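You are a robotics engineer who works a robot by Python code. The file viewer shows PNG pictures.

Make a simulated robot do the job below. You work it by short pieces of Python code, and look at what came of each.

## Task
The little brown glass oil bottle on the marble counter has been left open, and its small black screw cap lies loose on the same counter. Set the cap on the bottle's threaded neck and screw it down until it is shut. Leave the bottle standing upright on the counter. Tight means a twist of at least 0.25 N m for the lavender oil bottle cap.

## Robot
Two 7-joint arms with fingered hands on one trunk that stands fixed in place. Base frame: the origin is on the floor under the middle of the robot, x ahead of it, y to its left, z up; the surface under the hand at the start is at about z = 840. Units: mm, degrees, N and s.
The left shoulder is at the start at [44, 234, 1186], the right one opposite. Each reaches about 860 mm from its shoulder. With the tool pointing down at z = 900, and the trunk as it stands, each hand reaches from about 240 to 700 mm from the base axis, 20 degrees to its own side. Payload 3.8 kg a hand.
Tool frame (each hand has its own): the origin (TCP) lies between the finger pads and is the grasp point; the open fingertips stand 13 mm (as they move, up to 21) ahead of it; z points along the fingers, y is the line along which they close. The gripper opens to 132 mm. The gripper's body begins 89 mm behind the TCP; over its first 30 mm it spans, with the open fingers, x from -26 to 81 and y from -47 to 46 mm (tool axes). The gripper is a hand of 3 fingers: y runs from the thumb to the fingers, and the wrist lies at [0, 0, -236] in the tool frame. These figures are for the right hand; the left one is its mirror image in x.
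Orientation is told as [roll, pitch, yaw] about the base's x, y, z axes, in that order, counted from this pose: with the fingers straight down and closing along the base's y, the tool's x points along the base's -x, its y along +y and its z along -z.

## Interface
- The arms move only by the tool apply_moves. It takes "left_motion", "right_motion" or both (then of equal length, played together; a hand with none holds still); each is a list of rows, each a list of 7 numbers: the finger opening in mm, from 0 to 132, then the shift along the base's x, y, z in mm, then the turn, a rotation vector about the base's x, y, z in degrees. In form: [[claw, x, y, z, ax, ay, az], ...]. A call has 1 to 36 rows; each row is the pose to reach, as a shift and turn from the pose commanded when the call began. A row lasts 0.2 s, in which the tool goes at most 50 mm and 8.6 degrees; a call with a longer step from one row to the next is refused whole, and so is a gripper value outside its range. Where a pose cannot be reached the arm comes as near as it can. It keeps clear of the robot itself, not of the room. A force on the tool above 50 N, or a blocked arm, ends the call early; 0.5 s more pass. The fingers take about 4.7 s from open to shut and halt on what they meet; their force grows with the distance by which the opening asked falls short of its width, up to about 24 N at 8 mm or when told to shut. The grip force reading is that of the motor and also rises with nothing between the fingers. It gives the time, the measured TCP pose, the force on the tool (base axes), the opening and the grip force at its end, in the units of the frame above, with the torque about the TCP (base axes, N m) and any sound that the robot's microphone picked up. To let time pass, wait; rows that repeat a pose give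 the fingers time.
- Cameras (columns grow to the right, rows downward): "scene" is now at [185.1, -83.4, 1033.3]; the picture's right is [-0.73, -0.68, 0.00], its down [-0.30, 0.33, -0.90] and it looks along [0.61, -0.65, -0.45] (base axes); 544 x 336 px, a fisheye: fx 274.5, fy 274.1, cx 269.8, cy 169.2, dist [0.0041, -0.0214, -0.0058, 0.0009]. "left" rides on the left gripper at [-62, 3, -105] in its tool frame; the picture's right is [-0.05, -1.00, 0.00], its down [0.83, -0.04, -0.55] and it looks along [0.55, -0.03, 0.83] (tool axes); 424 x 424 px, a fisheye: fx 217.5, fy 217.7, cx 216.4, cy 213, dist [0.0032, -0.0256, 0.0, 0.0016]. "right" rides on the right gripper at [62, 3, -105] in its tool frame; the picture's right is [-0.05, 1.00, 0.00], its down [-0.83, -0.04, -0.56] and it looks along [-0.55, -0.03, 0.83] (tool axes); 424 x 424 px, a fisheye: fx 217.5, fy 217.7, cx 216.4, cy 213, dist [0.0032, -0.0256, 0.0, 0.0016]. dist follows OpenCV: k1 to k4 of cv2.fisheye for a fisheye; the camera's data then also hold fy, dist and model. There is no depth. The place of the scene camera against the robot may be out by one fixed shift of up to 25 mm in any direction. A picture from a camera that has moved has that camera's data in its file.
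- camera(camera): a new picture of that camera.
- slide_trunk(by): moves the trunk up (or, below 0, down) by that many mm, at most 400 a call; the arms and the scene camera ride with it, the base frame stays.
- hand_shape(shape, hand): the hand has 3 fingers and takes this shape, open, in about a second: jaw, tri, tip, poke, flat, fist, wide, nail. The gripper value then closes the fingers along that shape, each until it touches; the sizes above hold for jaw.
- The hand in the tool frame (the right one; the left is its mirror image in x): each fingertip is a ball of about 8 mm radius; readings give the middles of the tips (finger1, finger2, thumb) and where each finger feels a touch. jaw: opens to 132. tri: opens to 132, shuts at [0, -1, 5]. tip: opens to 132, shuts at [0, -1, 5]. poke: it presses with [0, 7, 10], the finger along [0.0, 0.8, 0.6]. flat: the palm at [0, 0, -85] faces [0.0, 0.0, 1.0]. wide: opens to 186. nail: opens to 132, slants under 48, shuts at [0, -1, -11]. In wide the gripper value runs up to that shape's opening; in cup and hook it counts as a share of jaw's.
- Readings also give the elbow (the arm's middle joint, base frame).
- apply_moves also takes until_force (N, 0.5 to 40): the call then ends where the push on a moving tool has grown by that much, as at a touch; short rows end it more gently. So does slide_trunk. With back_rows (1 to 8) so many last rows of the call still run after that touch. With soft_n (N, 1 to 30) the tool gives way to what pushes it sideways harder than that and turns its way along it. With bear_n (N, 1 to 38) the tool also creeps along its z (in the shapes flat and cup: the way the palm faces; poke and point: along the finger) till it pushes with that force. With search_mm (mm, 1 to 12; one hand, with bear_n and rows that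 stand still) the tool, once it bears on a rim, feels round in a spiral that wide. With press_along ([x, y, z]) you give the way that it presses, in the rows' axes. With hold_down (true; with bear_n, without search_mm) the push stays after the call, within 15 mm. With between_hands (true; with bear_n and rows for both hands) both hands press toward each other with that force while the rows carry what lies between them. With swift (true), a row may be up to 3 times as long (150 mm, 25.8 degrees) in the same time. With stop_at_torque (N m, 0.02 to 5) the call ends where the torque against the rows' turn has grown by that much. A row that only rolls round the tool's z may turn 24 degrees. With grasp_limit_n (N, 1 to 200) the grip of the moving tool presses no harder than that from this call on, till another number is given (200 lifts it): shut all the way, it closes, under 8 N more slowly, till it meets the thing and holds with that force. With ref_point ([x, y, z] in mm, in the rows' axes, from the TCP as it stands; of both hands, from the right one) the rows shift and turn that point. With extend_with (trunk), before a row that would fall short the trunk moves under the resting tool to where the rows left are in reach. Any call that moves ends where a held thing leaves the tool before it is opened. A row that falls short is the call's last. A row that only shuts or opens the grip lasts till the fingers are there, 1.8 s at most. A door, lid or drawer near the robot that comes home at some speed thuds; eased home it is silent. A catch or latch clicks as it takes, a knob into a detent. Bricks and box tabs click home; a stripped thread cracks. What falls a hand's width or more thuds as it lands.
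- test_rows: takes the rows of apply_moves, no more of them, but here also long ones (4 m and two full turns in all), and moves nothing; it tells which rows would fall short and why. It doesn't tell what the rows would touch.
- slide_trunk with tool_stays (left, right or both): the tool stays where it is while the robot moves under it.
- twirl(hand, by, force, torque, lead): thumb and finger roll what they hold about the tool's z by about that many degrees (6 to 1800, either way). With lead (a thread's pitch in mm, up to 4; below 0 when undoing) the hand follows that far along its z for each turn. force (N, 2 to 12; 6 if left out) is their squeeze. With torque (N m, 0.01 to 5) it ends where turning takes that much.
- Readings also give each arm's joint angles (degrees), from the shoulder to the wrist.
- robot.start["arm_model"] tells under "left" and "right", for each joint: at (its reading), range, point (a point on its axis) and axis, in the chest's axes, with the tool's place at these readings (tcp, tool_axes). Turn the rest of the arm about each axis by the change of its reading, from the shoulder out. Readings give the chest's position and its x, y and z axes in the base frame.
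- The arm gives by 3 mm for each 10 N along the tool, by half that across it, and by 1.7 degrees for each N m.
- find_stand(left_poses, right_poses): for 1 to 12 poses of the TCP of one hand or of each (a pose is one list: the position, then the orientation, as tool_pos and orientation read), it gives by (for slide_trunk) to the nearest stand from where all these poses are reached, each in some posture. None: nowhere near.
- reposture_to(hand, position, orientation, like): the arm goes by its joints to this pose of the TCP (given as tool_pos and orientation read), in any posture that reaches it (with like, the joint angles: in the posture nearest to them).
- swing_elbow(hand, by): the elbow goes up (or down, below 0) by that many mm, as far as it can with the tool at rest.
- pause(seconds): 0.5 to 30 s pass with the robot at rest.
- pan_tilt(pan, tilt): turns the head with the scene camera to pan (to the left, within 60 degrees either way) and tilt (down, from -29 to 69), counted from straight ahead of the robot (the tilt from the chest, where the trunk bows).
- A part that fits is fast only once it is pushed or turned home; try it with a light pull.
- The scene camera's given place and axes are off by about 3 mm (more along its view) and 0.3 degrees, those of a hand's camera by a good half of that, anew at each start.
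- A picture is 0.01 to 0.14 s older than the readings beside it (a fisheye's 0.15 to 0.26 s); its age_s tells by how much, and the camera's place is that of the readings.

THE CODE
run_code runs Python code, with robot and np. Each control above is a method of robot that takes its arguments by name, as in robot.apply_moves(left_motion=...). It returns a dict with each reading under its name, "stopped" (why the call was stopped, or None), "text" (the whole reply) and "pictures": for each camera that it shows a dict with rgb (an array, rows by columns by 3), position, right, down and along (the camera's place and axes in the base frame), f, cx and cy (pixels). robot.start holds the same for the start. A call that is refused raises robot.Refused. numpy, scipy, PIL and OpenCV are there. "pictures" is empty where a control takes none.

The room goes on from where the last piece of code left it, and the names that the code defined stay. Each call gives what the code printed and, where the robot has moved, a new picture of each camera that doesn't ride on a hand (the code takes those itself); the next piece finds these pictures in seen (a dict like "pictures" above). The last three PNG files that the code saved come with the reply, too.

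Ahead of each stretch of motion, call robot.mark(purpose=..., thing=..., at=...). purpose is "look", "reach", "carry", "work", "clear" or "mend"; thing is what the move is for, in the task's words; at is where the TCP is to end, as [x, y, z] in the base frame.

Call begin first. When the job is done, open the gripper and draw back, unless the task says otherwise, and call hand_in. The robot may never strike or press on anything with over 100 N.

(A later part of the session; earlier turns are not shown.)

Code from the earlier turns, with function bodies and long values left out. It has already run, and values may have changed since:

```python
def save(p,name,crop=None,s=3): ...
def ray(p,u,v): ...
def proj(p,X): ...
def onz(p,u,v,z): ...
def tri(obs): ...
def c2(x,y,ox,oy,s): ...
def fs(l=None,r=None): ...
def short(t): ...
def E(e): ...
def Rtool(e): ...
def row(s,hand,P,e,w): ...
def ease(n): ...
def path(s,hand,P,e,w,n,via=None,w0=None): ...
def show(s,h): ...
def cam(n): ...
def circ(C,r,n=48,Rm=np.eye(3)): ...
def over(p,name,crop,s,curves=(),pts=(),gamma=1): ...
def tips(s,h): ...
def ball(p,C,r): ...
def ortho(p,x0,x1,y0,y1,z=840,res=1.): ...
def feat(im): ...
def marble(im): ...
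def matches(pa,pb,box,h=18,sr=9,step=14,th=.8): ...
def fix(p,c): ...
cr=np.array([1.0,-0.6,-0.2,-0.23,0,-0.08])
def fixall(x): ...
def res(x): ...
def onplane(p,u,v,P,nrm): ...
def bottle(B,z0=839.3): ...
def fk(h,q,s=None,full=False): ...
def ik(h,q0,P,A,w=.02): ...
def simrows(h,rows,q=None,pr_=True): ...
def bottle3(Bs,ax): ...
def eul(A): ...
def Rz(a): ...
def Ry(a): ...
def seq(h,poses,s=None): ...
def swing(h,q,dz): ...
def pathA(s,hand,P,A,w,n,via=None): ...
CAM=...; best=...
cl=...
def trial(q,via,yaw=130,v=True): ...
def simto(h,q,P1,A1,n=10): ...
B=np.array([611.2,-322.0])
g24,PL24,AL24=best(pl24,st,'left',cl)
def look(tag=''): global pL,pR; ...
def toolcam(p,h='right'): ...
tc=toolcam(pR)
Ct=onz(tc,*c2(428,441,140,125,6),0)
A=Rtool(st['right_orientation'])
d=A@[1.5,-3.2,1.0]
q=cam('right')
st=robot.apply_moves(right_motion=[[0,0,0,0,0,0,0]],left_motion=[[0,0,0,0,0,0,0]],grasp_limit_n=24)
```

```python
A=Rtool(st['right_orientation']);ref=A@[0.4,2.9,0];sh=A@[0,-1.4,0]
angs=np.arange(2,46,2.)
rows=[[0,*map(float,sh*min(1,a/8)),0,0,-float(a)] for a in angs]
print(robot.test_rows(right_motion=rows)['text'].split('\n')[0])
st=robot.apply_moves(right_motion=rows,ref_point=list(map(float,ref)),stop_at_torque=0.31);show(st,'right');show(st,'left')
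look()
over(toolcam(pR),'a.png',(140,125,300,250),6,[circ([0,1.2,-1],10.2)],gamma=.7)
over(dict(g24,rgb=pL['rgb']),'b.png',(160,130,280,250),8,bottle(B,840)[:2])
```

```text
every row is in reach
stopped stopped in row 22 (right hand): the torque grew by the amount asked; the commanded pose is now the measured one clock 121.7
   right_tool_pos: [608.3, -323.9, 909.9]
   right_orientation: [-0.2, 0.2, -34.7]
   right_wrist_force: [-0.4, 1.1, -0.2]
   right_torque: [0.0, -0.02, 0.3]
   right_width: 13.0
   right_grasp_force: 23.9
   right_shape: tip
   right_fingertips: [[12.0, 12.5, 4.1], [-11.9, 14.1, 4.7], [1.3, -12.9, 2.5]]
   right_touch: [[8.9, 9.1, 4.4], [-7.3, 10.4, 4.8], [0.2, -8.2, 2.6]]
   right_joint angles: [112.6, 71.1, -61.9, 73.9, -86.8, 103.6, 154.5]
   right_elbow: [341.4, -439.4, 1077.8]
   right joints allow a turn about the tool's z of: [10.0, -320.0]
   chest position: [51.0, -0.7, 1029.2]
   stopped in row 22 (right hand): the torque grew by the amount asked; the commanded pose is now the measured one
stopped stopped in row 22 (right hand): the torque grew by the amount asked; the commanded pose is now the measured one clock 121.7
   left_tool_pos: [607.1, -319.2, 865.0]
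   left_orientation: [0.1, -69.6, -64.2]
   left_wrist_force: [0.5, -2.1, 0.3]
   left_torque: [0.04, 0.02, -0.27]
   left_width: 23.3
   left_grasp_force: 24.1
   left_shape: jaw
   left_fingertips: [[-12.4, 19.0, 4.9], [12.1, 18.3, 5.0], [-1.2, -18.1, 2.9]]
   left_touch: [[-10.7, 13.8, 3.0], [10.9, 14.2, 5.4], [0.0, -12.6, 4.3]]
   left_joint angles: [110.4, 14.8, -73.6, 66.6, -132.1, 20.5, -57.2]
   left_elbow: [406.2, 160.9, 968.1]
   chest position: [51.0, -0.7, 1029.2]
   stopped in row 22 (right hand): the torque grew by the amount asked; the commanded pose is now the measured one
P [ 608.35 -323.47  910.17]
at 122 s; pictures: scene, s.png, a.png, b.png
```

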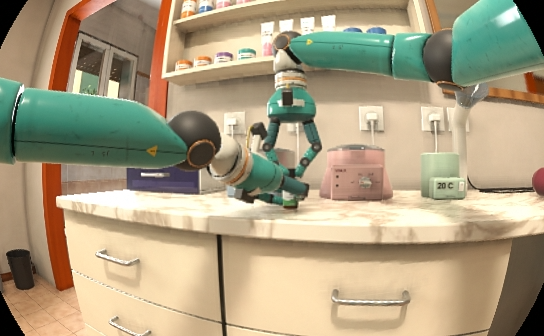

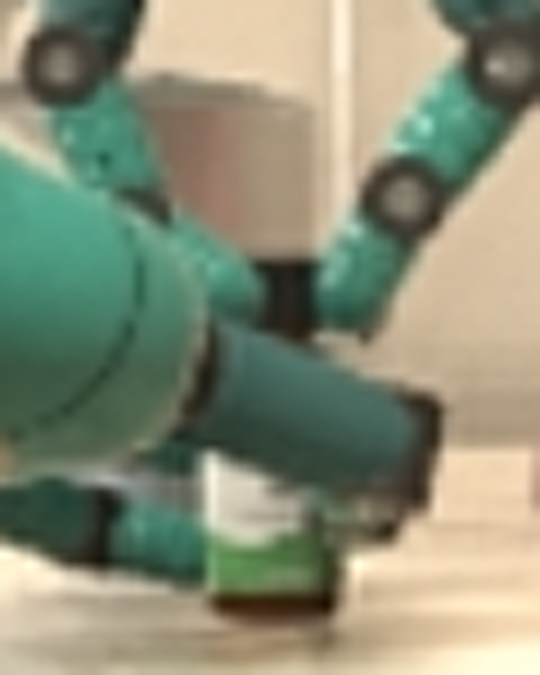

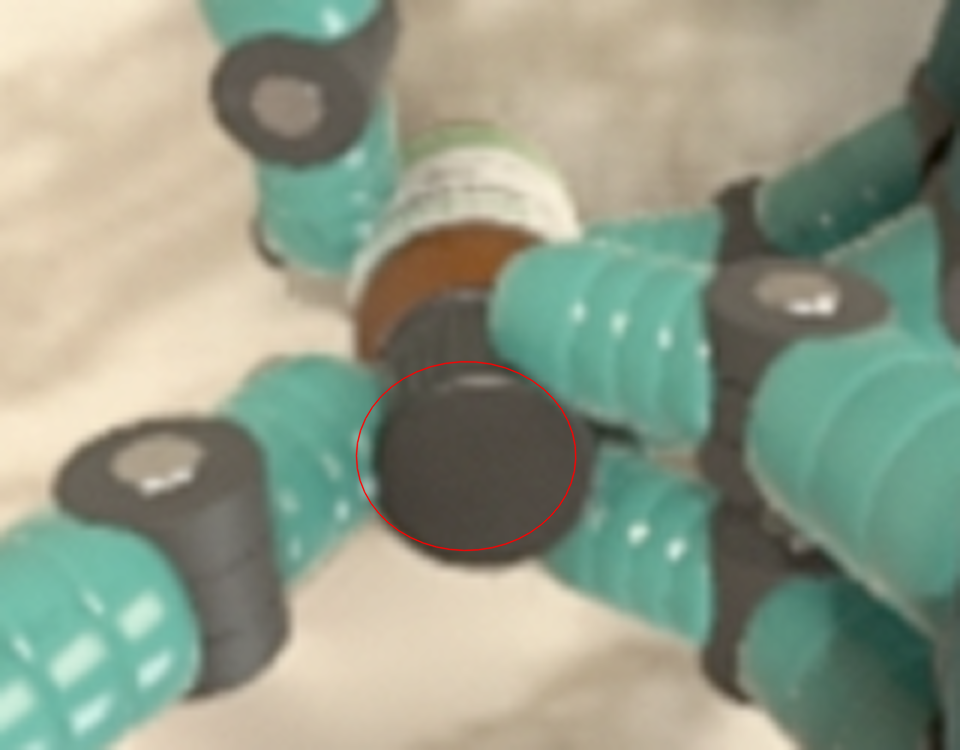

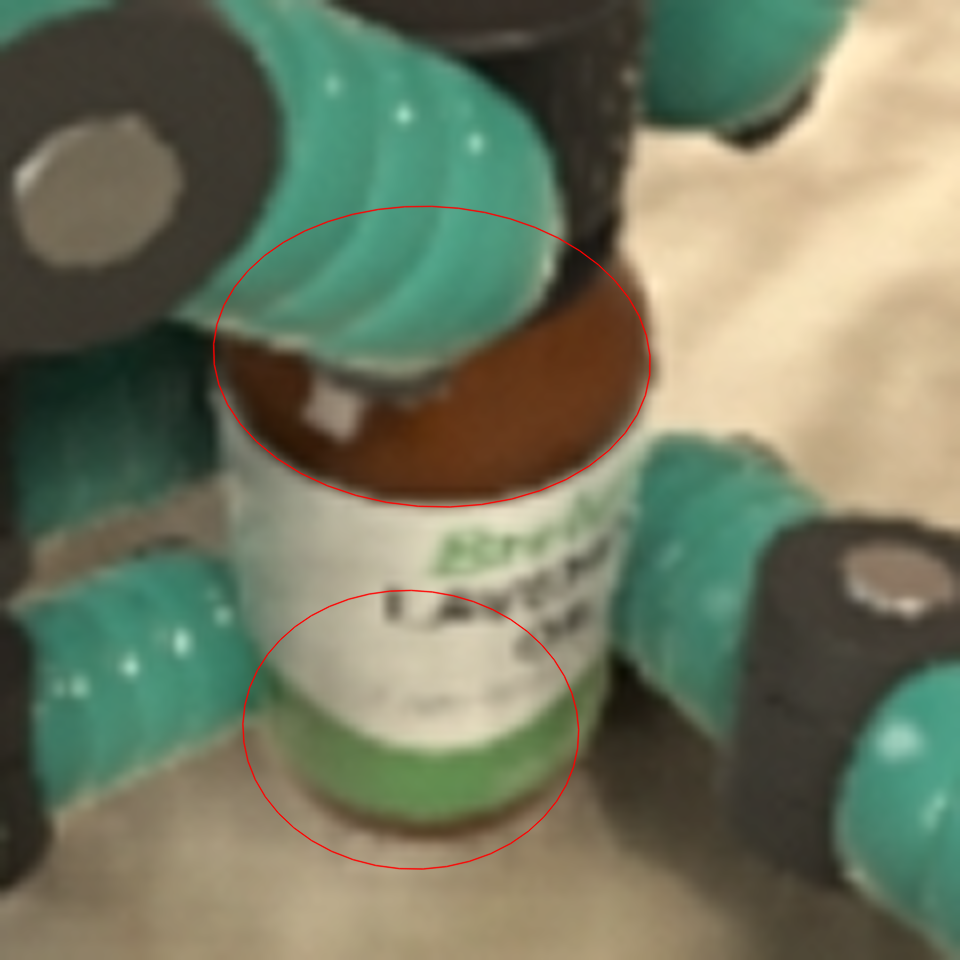

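```python
A=Rtool(st['right_orientation']);ref=A@[-0.8,2.9,0]
rows=[[0,0,0,0,0,0,-float(a)] for a in (1.5,3,4.5,6,7.5,9)]
t=robot.test_rows(right_motion=rows)['text'].split('\n')[0];print(t)
if 'short' not in t:
    st=robot.apply_moves(right_motion=rows,ref_point=list(map(float,ref)),stop_at_torque=0.09);show(st,'right');show(st,'left')
look()
over(toolcam(pR),'a.png',(140,125,300,250),6,[circ([0,1.2,-1],10.2)],gamma=.7)
over(dict(g24,rgb=pL['rgb']),'b.png',(160,130,280,250),8,bottle(B,840)[:2])
```

```text
every row is in reach
stopped None clock 124.1
   right_tool_pos: [607.0, -322.6, 910.1]
   right_orientation: [0.0, 0.2, -43.9]
   right_wrist_force: [-1.0, 1.8, 0.5]
   right_torque: [0.02, -0.03, 0.18]
   right_width: 12.4
   right_grasp_force: 24.0
   right_shape: tip
   right_fingertips: [[12.0, 9.9, 3.9], [-11.8, 14.5, 5.2], [-0.3, -14.4, 3.9]]
   right_touch: [[6.6, 8.3, 3.0], [-7.5, 12.1, 5.2], [-1.5, -8.0, 4.4]]
   right_joint angles: [112.5, 71.2, -61.8, 74.1, -86.7, 103.6, 163.8]
   right_elbow: [341.4, -439.4, 1077.8]
   right joints allow a turn about the tool's z of: [0.0, -330.0]
   chest position: [50.9, -0.7, 1029.2]
stopped None clock 124.1
   left_tool_pos: [607.1, -319.6, 865.1]
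   left_orientation: [0.0, -69.6, -64.1]
   left_wrist_force: [1.4, -2.5, 0.7]
   left_torque: [0.07, 0.04, -0.19]
   left_width: 22.6
   left_grasp_force: 23.9
   left_shape: jaw
   left_fingertips: [[-12.4, 19.0, 4.9], [12.1, 18.3, 5.0], [0.2, -19.4, 4.2]]
   left_touch: [[-10.9, 14.5, 4.2], [10.6, 14.4, 6.2], [0.4, -12.6, 4.1]]
   left_joint angles: [110.3, 14.7, -73.4, 66.5, -132.3, 20.7, -57.0]
   left_elbow: [405.1, 160.8, 967.0]
   chest position: [50.9, -0.7, 1029.2]
P [ 607.55 -323.2   909.73]
at 124 s; pictures: scene, s.png, a.png, b.png
```

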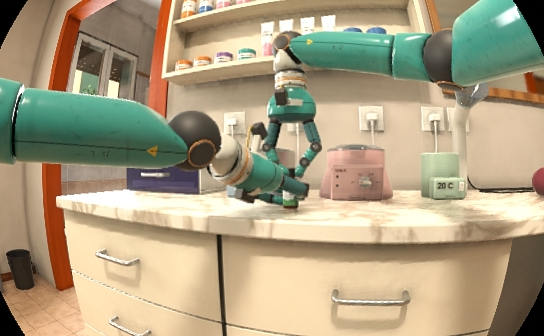

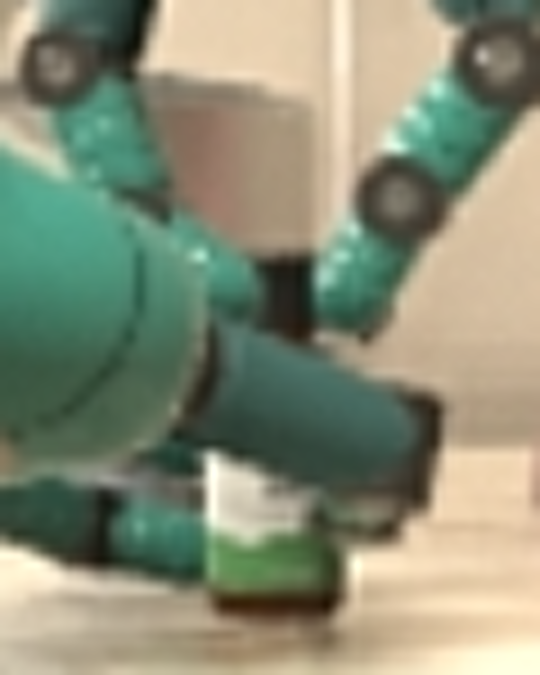

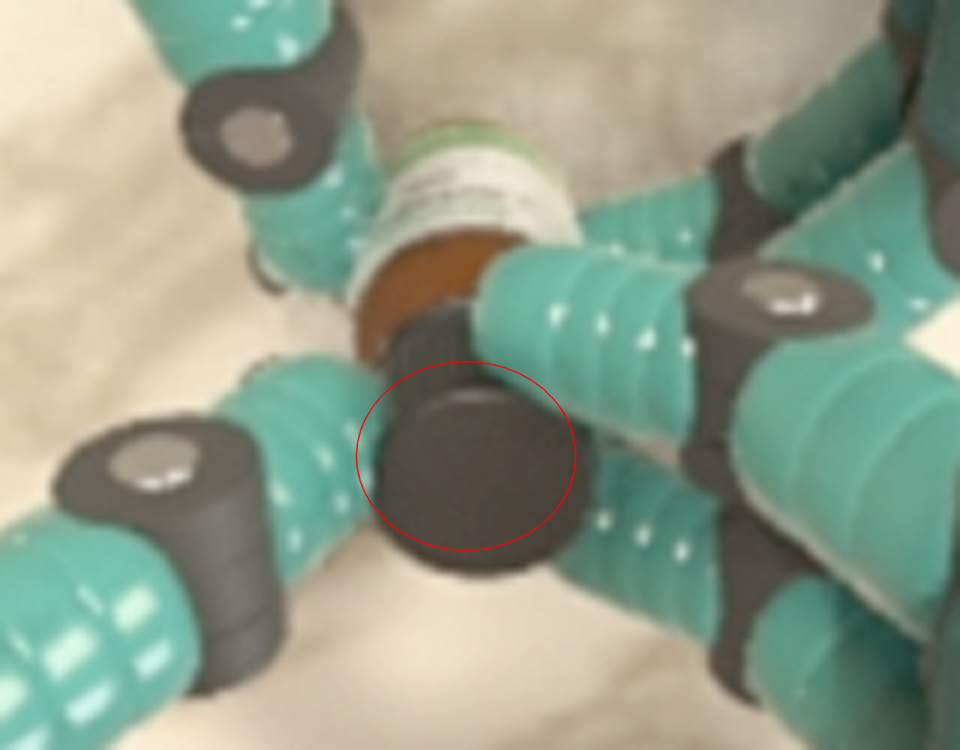

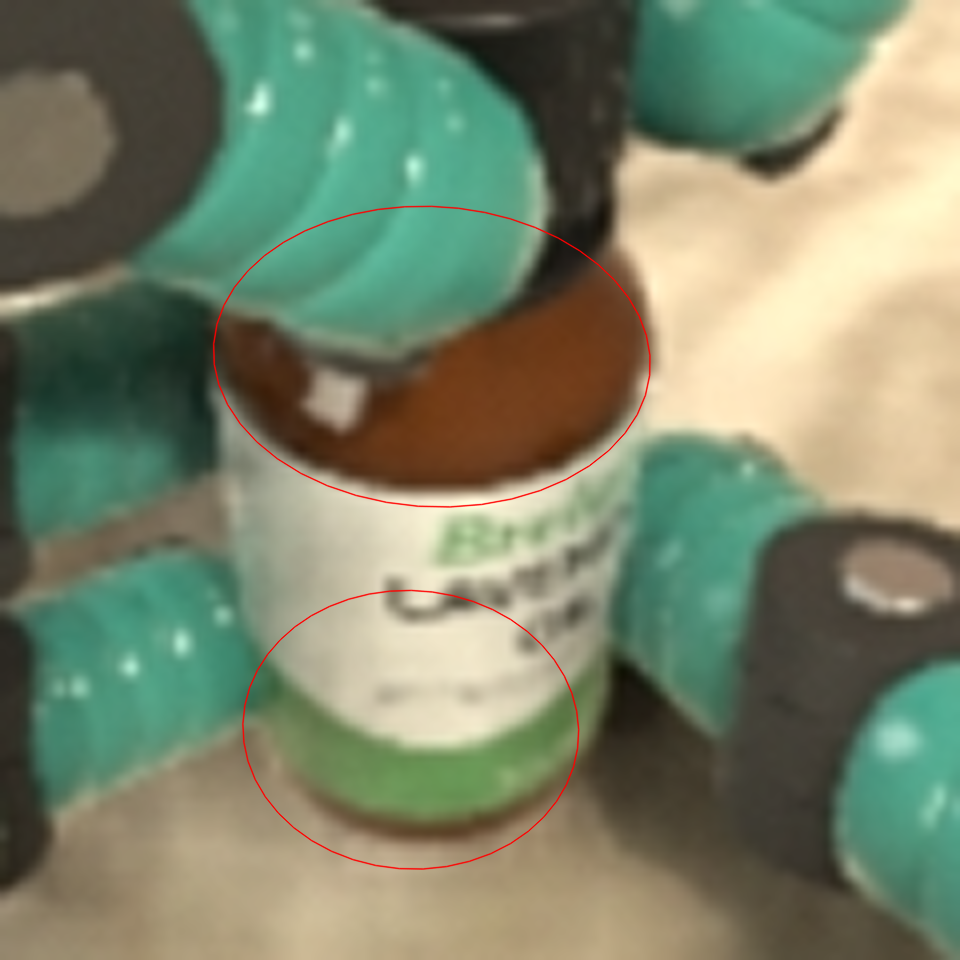

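```python
robot.mark(purpose='work',thing='black screw cap',at=[609,-323,910])
A=Rtool(st['right_orientation'])
c_now=A@np.array([-1.8,2.9,0]);A2=Rz(60)@A;c_new=A2@np.array([1.2,2.0,0]);d=c_now-c_new
rows=[[26,0,0,0,0,0,0]]+[[26,*map(float,d*t),0,0,60*float(t)] for t in ease(7)]
st=robot.apply_moves(right_motion=rows);show(st,'right');show(st,'left')
look()
over(toolcam(pR),'a.png',(140,125,300,250),6,[circ([1.2,2,-1.5],10.2)],gamma=.7)
over(dict(g24,rgb=pL['rgb']),'b.png',(160,130,280,250),8,bottle(B,840)[:2])
```

```text
stopped None clock 126.9
   right_tool_pos: [611.8, -324.6, 910.2]
   right_orientation: [0.1, 0.1, 15.7]
   right_wrist_force: [0.2, 0.4, -0.2]
   right_torque: [-0.04, 0.01, -0.01]
   right_width: 26.3
   right_grasp_force: 0.1
   right_shape: tip
   right_fingertips: [[12.2, 21.6, 4.4], [-12.4, 21.6, 4.4], [0.2, -21.9, 3.8]]
   right_joint angles: [112.2, 70.1, -60.6, 72.4, -88.0, 104.3, 103.3]
   right_elbow: [343.9, -439.0, 1075.1]
   right joints allow a turn about the tool's z of: [70.0, -270.0]
   chest position: [50.9, -0.7, 1029.2]
stopped None clock 126.9
   left_tool_pos: [607.3, -319.2, 865.1]
   left_orientation: [-0.1, -69.6, -63.7]
   left_wrist_force: [-0.1, -0.9, -0.4]
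   left_torque: [-0.01, 0.0, 0.02]
   left_width: 22.5
   left_grasp_force: 23.9
   left_shape: jaw
   left_fingertips: [[-11.9, 17.9, 5.0], [11.5, 17.3, 4.3], [-0.5, -20.4, 3.6]]
   left_touch: [[-11.2, 13.5, 3.2], [11.7, 13.5, 5.1], [-0.4, -14.7, 3.9]]
   left_joint angles: [109.9, 14.6, -72.8, 66.7, -133.5, 21.1, -56.4]
   left_elbow: [403.6, 158.3, 965.0]
   chest position: [50.9, -0.7, 1029.2]
P [ 612.46 -324.2   910.23]
at 127 s; pictures: scene, s.png, a.png, b.png
```

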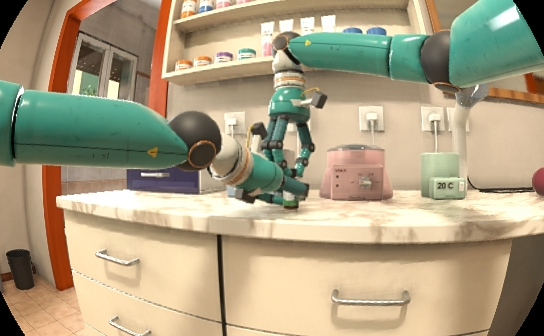

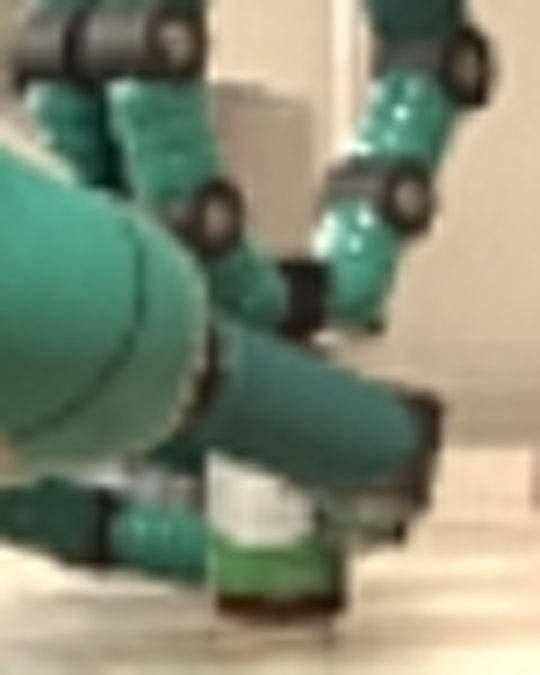

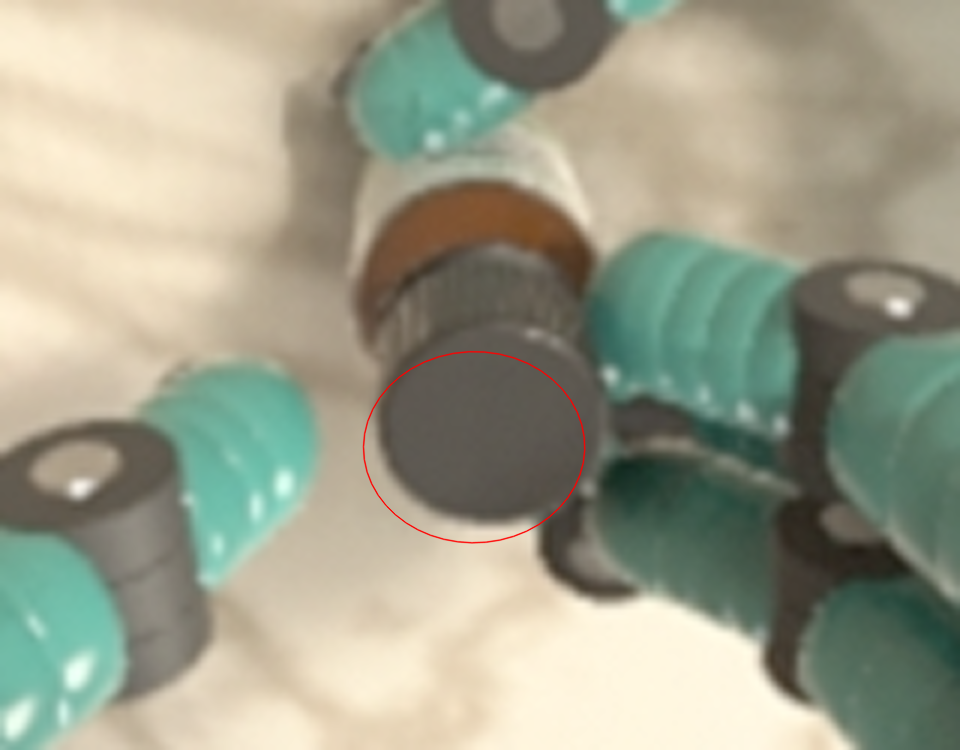

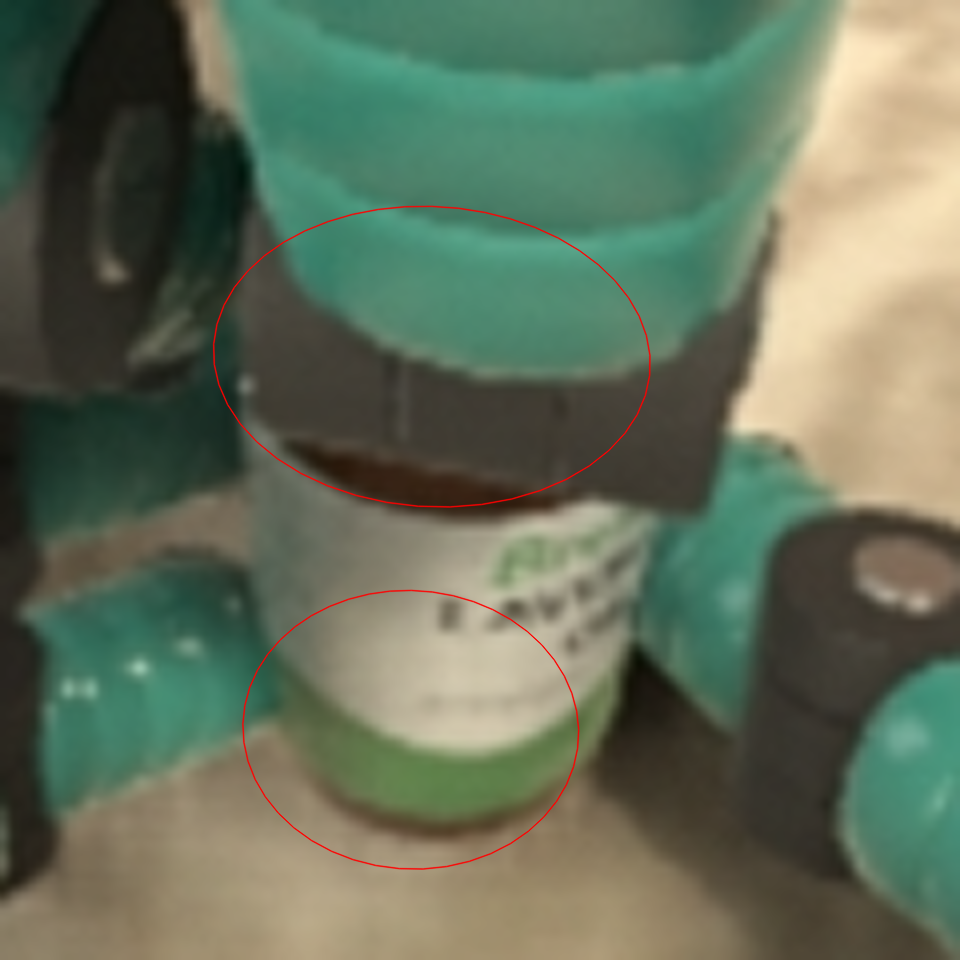

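```python
A=Rtool(st['right_orientation']);d=A@[2.6,1.3,0]
st=robot.apply_moves(right_motion=[[26,*map(float,d*.6),0,0,0],[26,*map(float,d),0,0,0],[0,*map(float,d),0,0,0]],grasp_limit_n=200);show(st,'right')
q=cam('right');q=cam('right');over(toolcam(q),'c.png',(140,125,300,250),6,[circ([1.2,2,-1.5],10.2)],gamma=.7)
ref=A@[0.8,2.7,0]
rows=[[0,0,0,0,0,0,-float(a)] for a in np.arange(2,25,2.)]
st=robot.apply_moves(right_motion=rows,ref_point=list(map(float,ref)),stop_at_torque=0.33);show(st,'right');print(st['left_wrist_force'],st['left_torque'])
pR=cam('right');pR=cam('right');pL=cam('left')
over(toolcam(pR),'a.png',(140,125,300,250),6,[circ([1.2,2,-1.5],10.2)],gamma=.7)
over(dict(g24,rgb=pL['rgb']),'b.png',(160,130,280,250),8,bottle(B,840)[:2])
```

```text
stopped None clock 128.8
   right_tool_pos: [610.3, -323.4, 909.6]
   right_orientation: [0.1, 0.1, 15.6]
   right_wrist_force: [-0.5, 0.2, -0.2]
   right_torque: [0.02, -0.01, 0.0]
   right_width: 13.0
   right_grasp_force: 16.9
   right_shape: tip
   right_fingertips: [[12.4, 14.2, 4.8], [-12.0, 12.5, 5.9], [-0.3, -14.5, 2.8]]
   right_touch: [[7.8, 10.6, 4.5], [-7.2, 9.2, 4.7], [1.0, -8.8, 4.1]]
   right_joint angles: [111.8, 70.6, -60.5, 73.5, -87.8, 104.1, 103.9]
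   right_elbow: [344.0, -439.7, 1072.8]
   right joints allow a turn about the tool's z of: [60.0, -270.0]
   chest position: [50.9, -0.7, 1029.2]
stopped None clock 132.2
   right_tool_pos: [609.1, -323.3, 909.8]
   right_orientation: [-0.1, 0.2, -7.5]
   right_wrist_force: [0.9, 0.8, 0.4]
   right_torque: [0.03, 0.03, 0.27]
   right_width: 12.0
   right_grasp_force: 24.6
   right_shape: tip
   right_fingertips: [[12.1, 13.3, 4.4], [-11.4, 12.5, 5.0], [-0.3, -14.5, 2.8]]
   right_touch: [[8.2, 11.4, 4.4], [-8.4, 9.5, 5.0], [-0.4, -7.1, 2.2]]
   right_joint angles: [111.7, 70.7, -60.3, 73.8, -87.7, 104.3, 127.4]
   right_elbow: [343.7, -439.7, 1072.8]
   right joints allow a turn about the tool's z of: [40.0, -300.0]
   chest position: [51.0, -0.7, 1029.2]
[-1.0, -1.9, 2.2] [0.02, -0.05, -0.27]
at 132 s; pictures: scene, c.png, a.png, b.png
```

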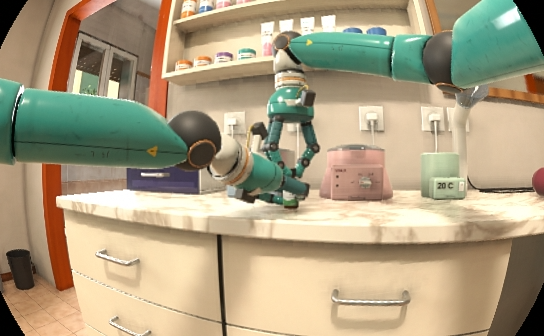

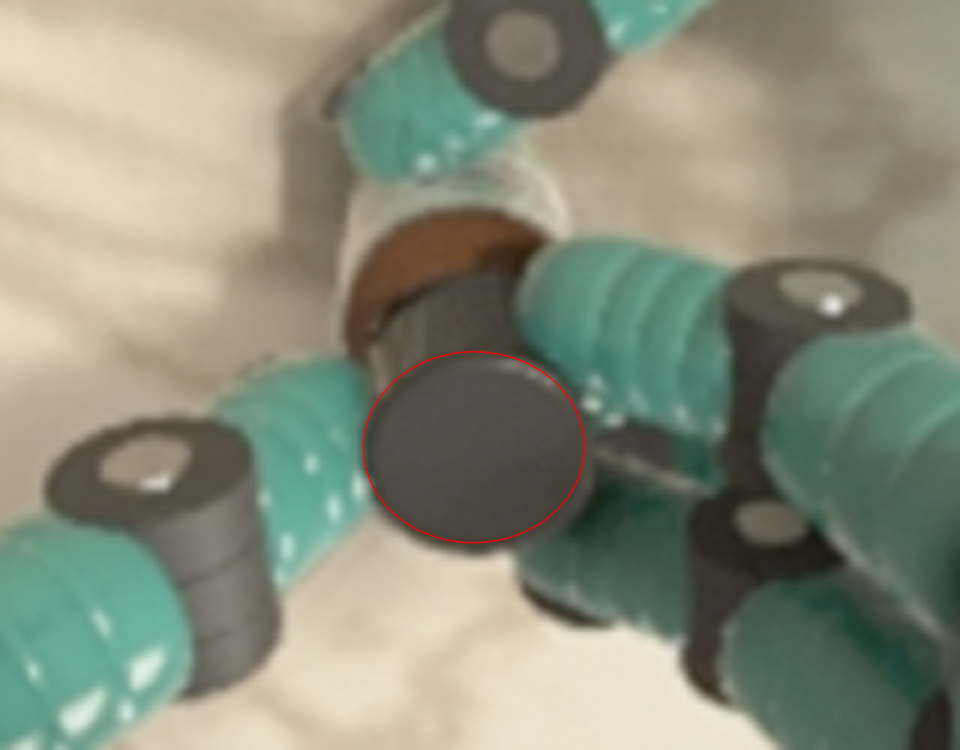

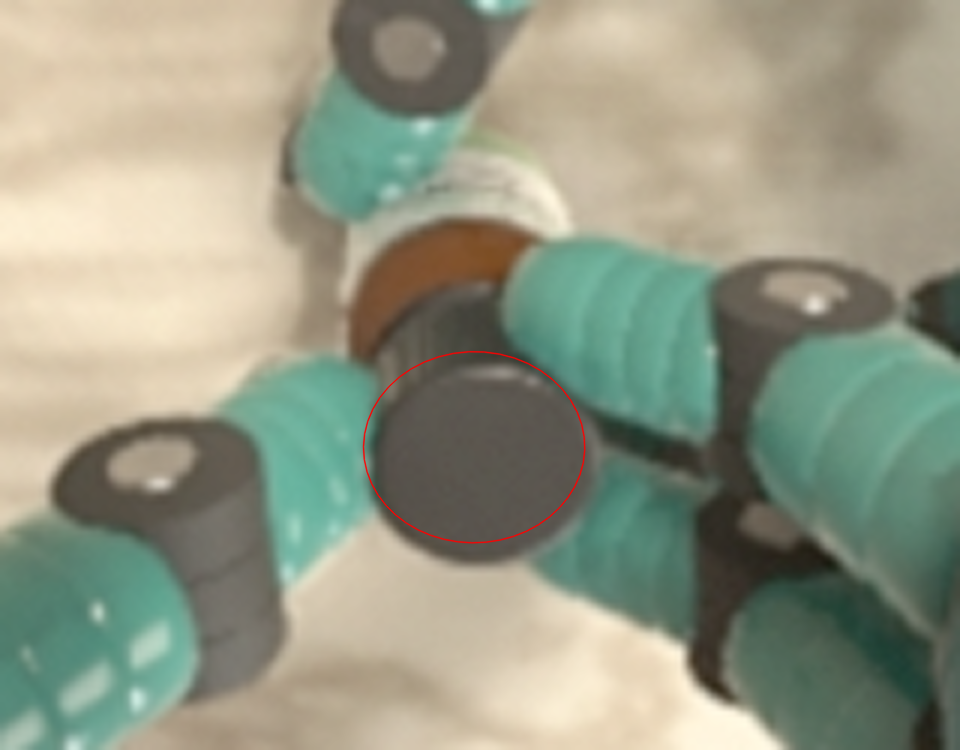

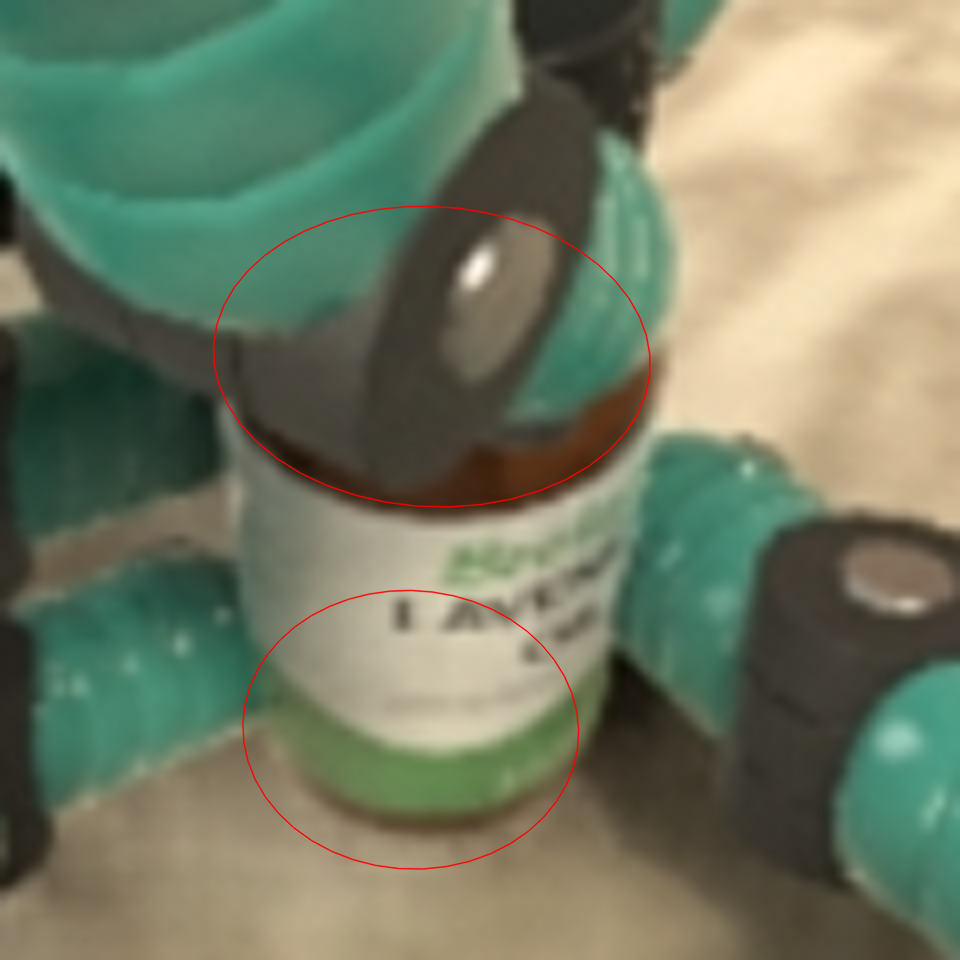

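```python
A=Rtool(st['right_orientation']);ref=A@[-0.3,2.7,0]
rows=[[0,0,0,0,0,0,-float(a)] for a in (1.5,3,4.5,6)]
st=robot.apply_moves(right_motion=rows,ref_point=list(map(float,ref)),stop_at_torque=0.08);show(st,'right');print(st['left_wrist_force'],st['left_torque'])
pR=cam('right');pR=cam('right');pL=cam('left')
over(toolcam(pR),'a.png',(140,125,300,250),6,[circ([1.2,2,-1.5],10.2)],gamma=.7)
over(dict(g24,rgb=pL['rgb']),'b.png',(160,130,280,250),8,bottle(B,840)[:2])
```

```text
stopped None clock 133.4
   right_tool_pos: [609.0, -323.7, 909.8]
   right_orientation: [-0.1, 0.3, -13.7]
   right_wrist_force: [0.6, 2.3, -0.1]
   right_torque: [0.02, 0.01, 0.34]
   right_width: 12.4
   right_grasp_force: 24.0
   right_shape: tip
   right_fingertips: [[12.1, 13.3, 4.4], [-12.8, 13.9, 5.7], [-0.3, -14.5, 2.8]]
   right_touch: [[8.0, 10.2, 4.7], [-8.5, 9.8, 5.2], [2.3, -8.2, 2.7]]
   right_joint angles: [111.8, 70.6, -60.3, 73.6, -87.7, 104.4, 133.4]
   right_elbow: [343.7, -439.7, 1072.8]
   right joints allow a turn about the tool's z of: [30.0, -300.0]
   chest position: [50.9, -0.8, 1029.2]
[-1.0, -2.1, 1.0] [0.05, -0.03, -0.32]
at 133 s; pictures: scene, a.png, b.png
```

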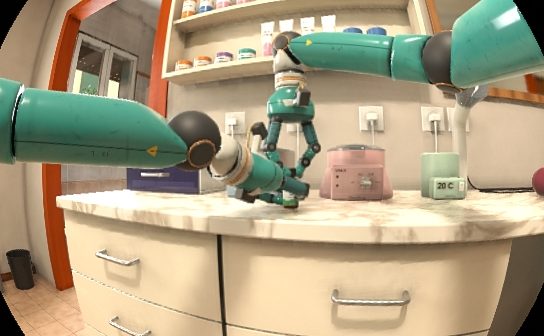

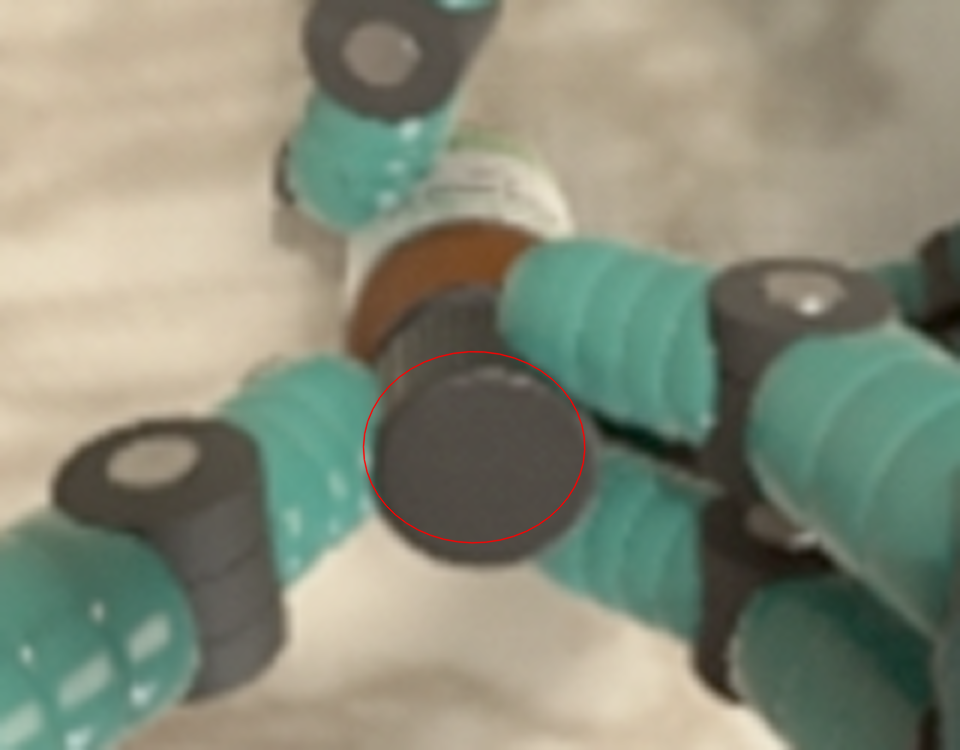

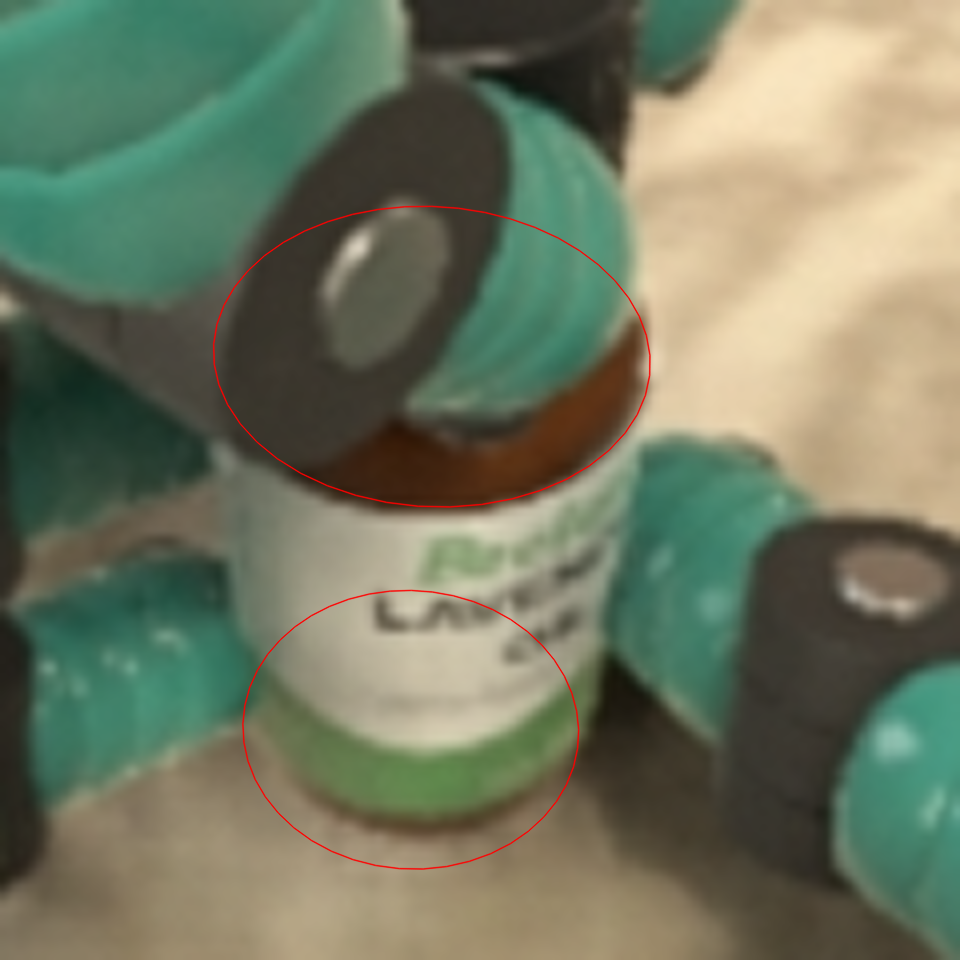

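```python
robot.mark(purpose='clear',thing='black screw cap',at=[500,-400,965])
p1=np.array([0,0,50.]);p2=np.array([0,0,62.]);p3=np.array([-110,-78,58.])
rows=[[32,0,0,0,0,0,0]]+[[32 if t<.25 else 80,*map(float,3*t*(1-t)**2*p1+3*t*t*(1-t)*p2+t**3*p3),0,0,0] for t in ease(15)]
t=robot.test_rows(right_motion=rows)['text'].split('\n')[0];print(t);simrows('right',rows)
if 'short' not in t:
    st=robot.apply_moves(right_motion=rows);show(st,'right');show(st,'left')
pL=cam('left');pL=cam('left');pR=cam('right')
g,_,_=best(pL,st,'left',cl);f,_,_=best(pR,st,'right',cr)
B2=np.array([608.5,-321.7])
over(g,'b.png',(140,90,300,250),6,bottle(B2,840)[:2]+[circ([*B2,911],10.4)],gamma=.7)
save(pR,'r.png',s=2);save(cam('scene'),'s.png',(260,140,320,215),9)
```

```text
every row is in reach
[112.  71. -60.  74. -88. 104. 133.] 0.0 [ 345. -441. 1073.]
[112.  71. -60.  73. -88. 105. 133.] 0.0 [ 345. -440. 1074.]
[113.  70. -60.  73. -88. 106. 133.] 0.0 [ 346. -439. 1077.]
[114.  70. -60.  72. -87. 107. 133.] 0.0 [ 347. -437. 1081.]
[115.  70. -60.  72. -87. 108. 133.] 0.0 [ 347. -436. 1085.]
[116.  71. -60.  72. -87. 108. 133.] 0.0 [ 346. -437. 1088.]
[116.  71. -60.  72. -87. 109. 133.] 0.0 [ 344. -438. 1090.]
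[116.  72. -59.  73. -86. 110. 133.] 0.0 [ 340. -442. 1092.]
[116.  73. -59.  74. -86. 110. 133.] 0.0 [ 335. -447. 1094.]
[116.  75. -58.  76. -85. 110. 133.] 0.0 [ 328. -454. 1095.]
[115.  78. -58.  79. -84. 111. 134.] 0.0 [ 318. -464. 1096.]
[114.  81. -57.  82. -82. 111. 134.] 0.0 [ 306. -475. 1097.]
[113.  84. -57.  85. -81. 110. 134.] 0.0 [ 289. -488. 1099.]
[111.  89. -56.  89. -79. 109. 134.] 0.0 [ 268. -502. 1102.]
[110.  92. -56.  92. -77. 109. 134.] 0.0 [ 250. -512. 1104.]
[110.  94. -56.  94. -77. 108. 133.] 0.0 [ 242. -516. 1106.]
stopped None clock 137.8
   right_tool_pos: [497.8, -400.7, 968.9]
   right_orientation: [-0.2, 0.2, -14.2]
   right_wrist_force: [0.7, -0.1, -0.4]
   right_torque: [0.03, -0.03, 0.01]
   right_width: 78.5
   right_grasp_force: 0.2
   right_shape: tip
   right_fingertips: [[11.9, 47.4, 5.2], [-12.1, 47.9, 4.9], [-0.2, -49.5, 4.3]]
   right_joint angles: [117.2, 95.2, -65.6, 93.8, -74.9, 105.7, 133.4]
   right_elbow: [237.0, -513.7, 1120.2]
   right joints allow a turn about the tool's z of: [40.0, -300.0]
   chest position: [50.7, -0.7, 1029.7]
stopped None clock 137.8
   left_tool_pos: [606.6, -320.3, 865.3]
   left_orientation: [0.1, -69.7, -63.6]
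   left_wrist_force: [-0.3, -0.4, -0.1]
   left_torque: [0.02, 0.02, 0.0]
   left_width: 23.6
   left_grasp_force: 23.8
   left_shape: jaw
   left_fingertips: [[-11.8, 18.2, 4.7], [11.7, 19.7, 4.7], [0.1, -18.8, 3.3]]
   left_touch: [[-11.2, 14.5, 3.0], [10.7, 13.9, 5.9], [-0.1, -12.7, 3.0]]
   left_joint angles: [109.8, 14.6, -72.8, 66.7, -133.5, 21.1, -56.5]
   left_elbow: [406.1, 158.5, 962.7]
   chest position: [50.7, -0.7, 1029.7]
at 138 s; pictures: scene, b.png, r.png, s.png
```

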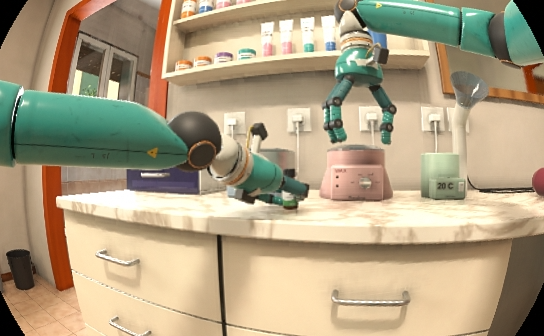

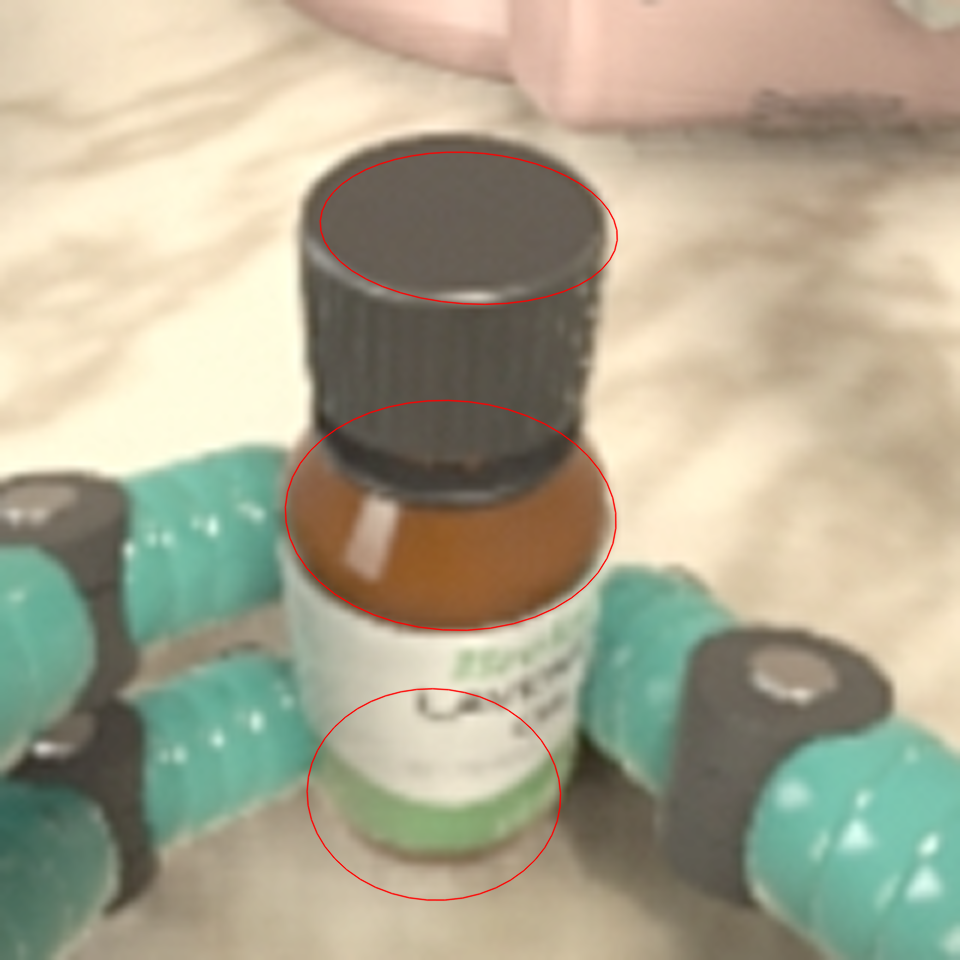

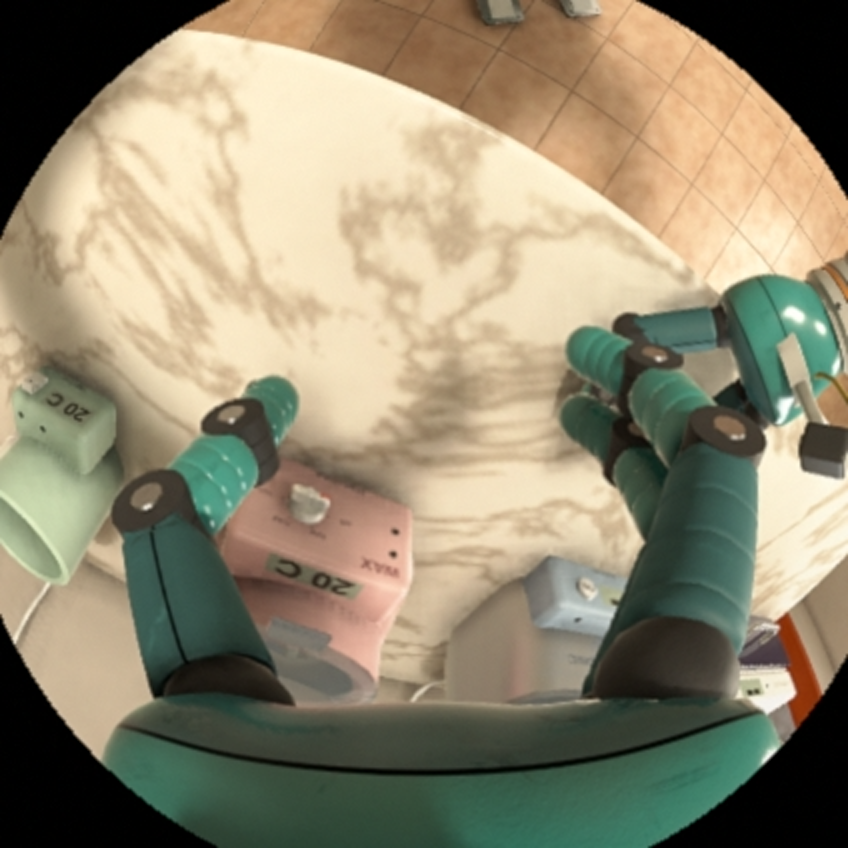

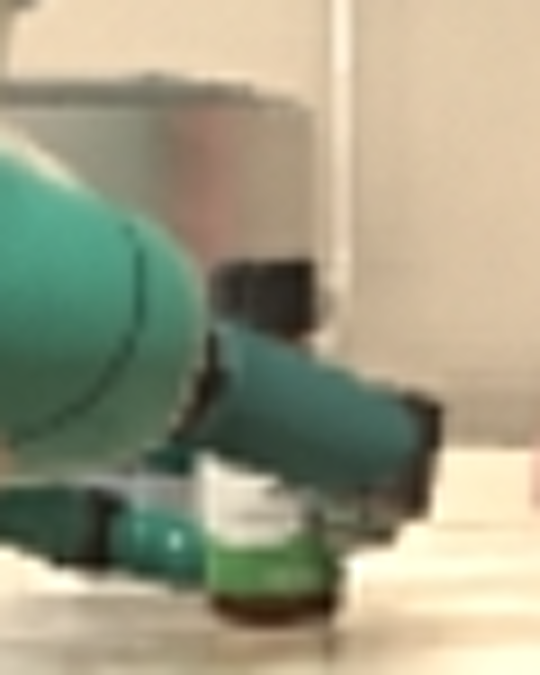

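```python
robot.mark(purpose='clear',thing='oil bottle',at=[550,-210,915])
st=robot.apply_moves(left_motion=[[31,0,0,0,0,0,0],[80,0,0,0,0,0,0]]);show(st,'left')
q=cam('left');q=cam('left');over(best(q,st,'left',cl)[0],'a.png',(110,80,330,260),4,bottle(B2,840)[:2]+[circ([*B2,911],10.4)],gamma=.8)
z=Rtool(st['left_orientation'])[:,2]
rows=[[80,*map(float,(-130*z+[0,0,10])*t),0,0,0] for t in ease(16)]
t=robot.test_rows(left_motion=rows)['text'].split('\n')[0];print(t,simrows('left',rows,pr_=False))
if st['left_width']>70 and 'short' not in t:
    st=robot.apply_moves(left_motion=rows,until_force=5);show(st,'left')
pL=cam('left');pL=cam('left');save(pL,'l.png',s=2)
save(cam('scene'),'s.png',(200,120,400,240),5)
```

```text
stopped None clock 139.7
   left_tool_pos: [606.6, -320.4, 865.2]
   left_orientation: [0.0, -69.7, -63.6]
   left_wrist_force: [0.5, 0.3, 0.5]
   left_mean force: [0.02, 0.17, 0.06]
   left_torque: [0.02, 0.01, 0.01]
   left_width: 78.6
   left_grasp_force: 0.1
   left_shape: jaw
   left_fingertips: [[-11.7, 47.1, 5.3], [11.8, 47.9, 5.2], [-0.1, -49.5, 4.4]]
   left_joint angles: [109.8, 14.6, -72.8, 66.7, -133.5, 21.1, -56.5]
   left_elbow: [406.1, 158.5, 962.7]
   left joints allow a turn about the tool's z of: [170.0, -290.0]
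   chest position: [50.8, -0.7, 1029.6]
every row is in reach [ 104.01   35.72  -64.88  102.21 -139.69   36.01  -47.75]
stopped None clock 145.7
   left_tool_pos: [553.7, -210.5, 920.2]
   left_orientation: [0.0, -69.7, -63.6]
   left_wrist_force: [0.6, -0.3, 0.3]
   left_torque: [0.01, 0.01, 0.0]
   left_width: 79.8
   left_grasp_force: 0.1
   left_shape: jaw
   left_fingertips: [[-12.0, 47.6, 4.8], [11.8, 47.9, 5.2], [-0.1, -49.5, 4.4]]
   left_joint angles: [103.4, 35.2, -64.0, 102.1, -139.4, 36.6, -48.7]
   left_elbow: [411.1, 279.2, 965.8]
   left joints allow a turn about the tool's z of: [170.0, -290.0]
   chest position: [50.9, -0.7, 1029.7]
at 146 s; pictures: scene, a.png, l.png, s.png
```

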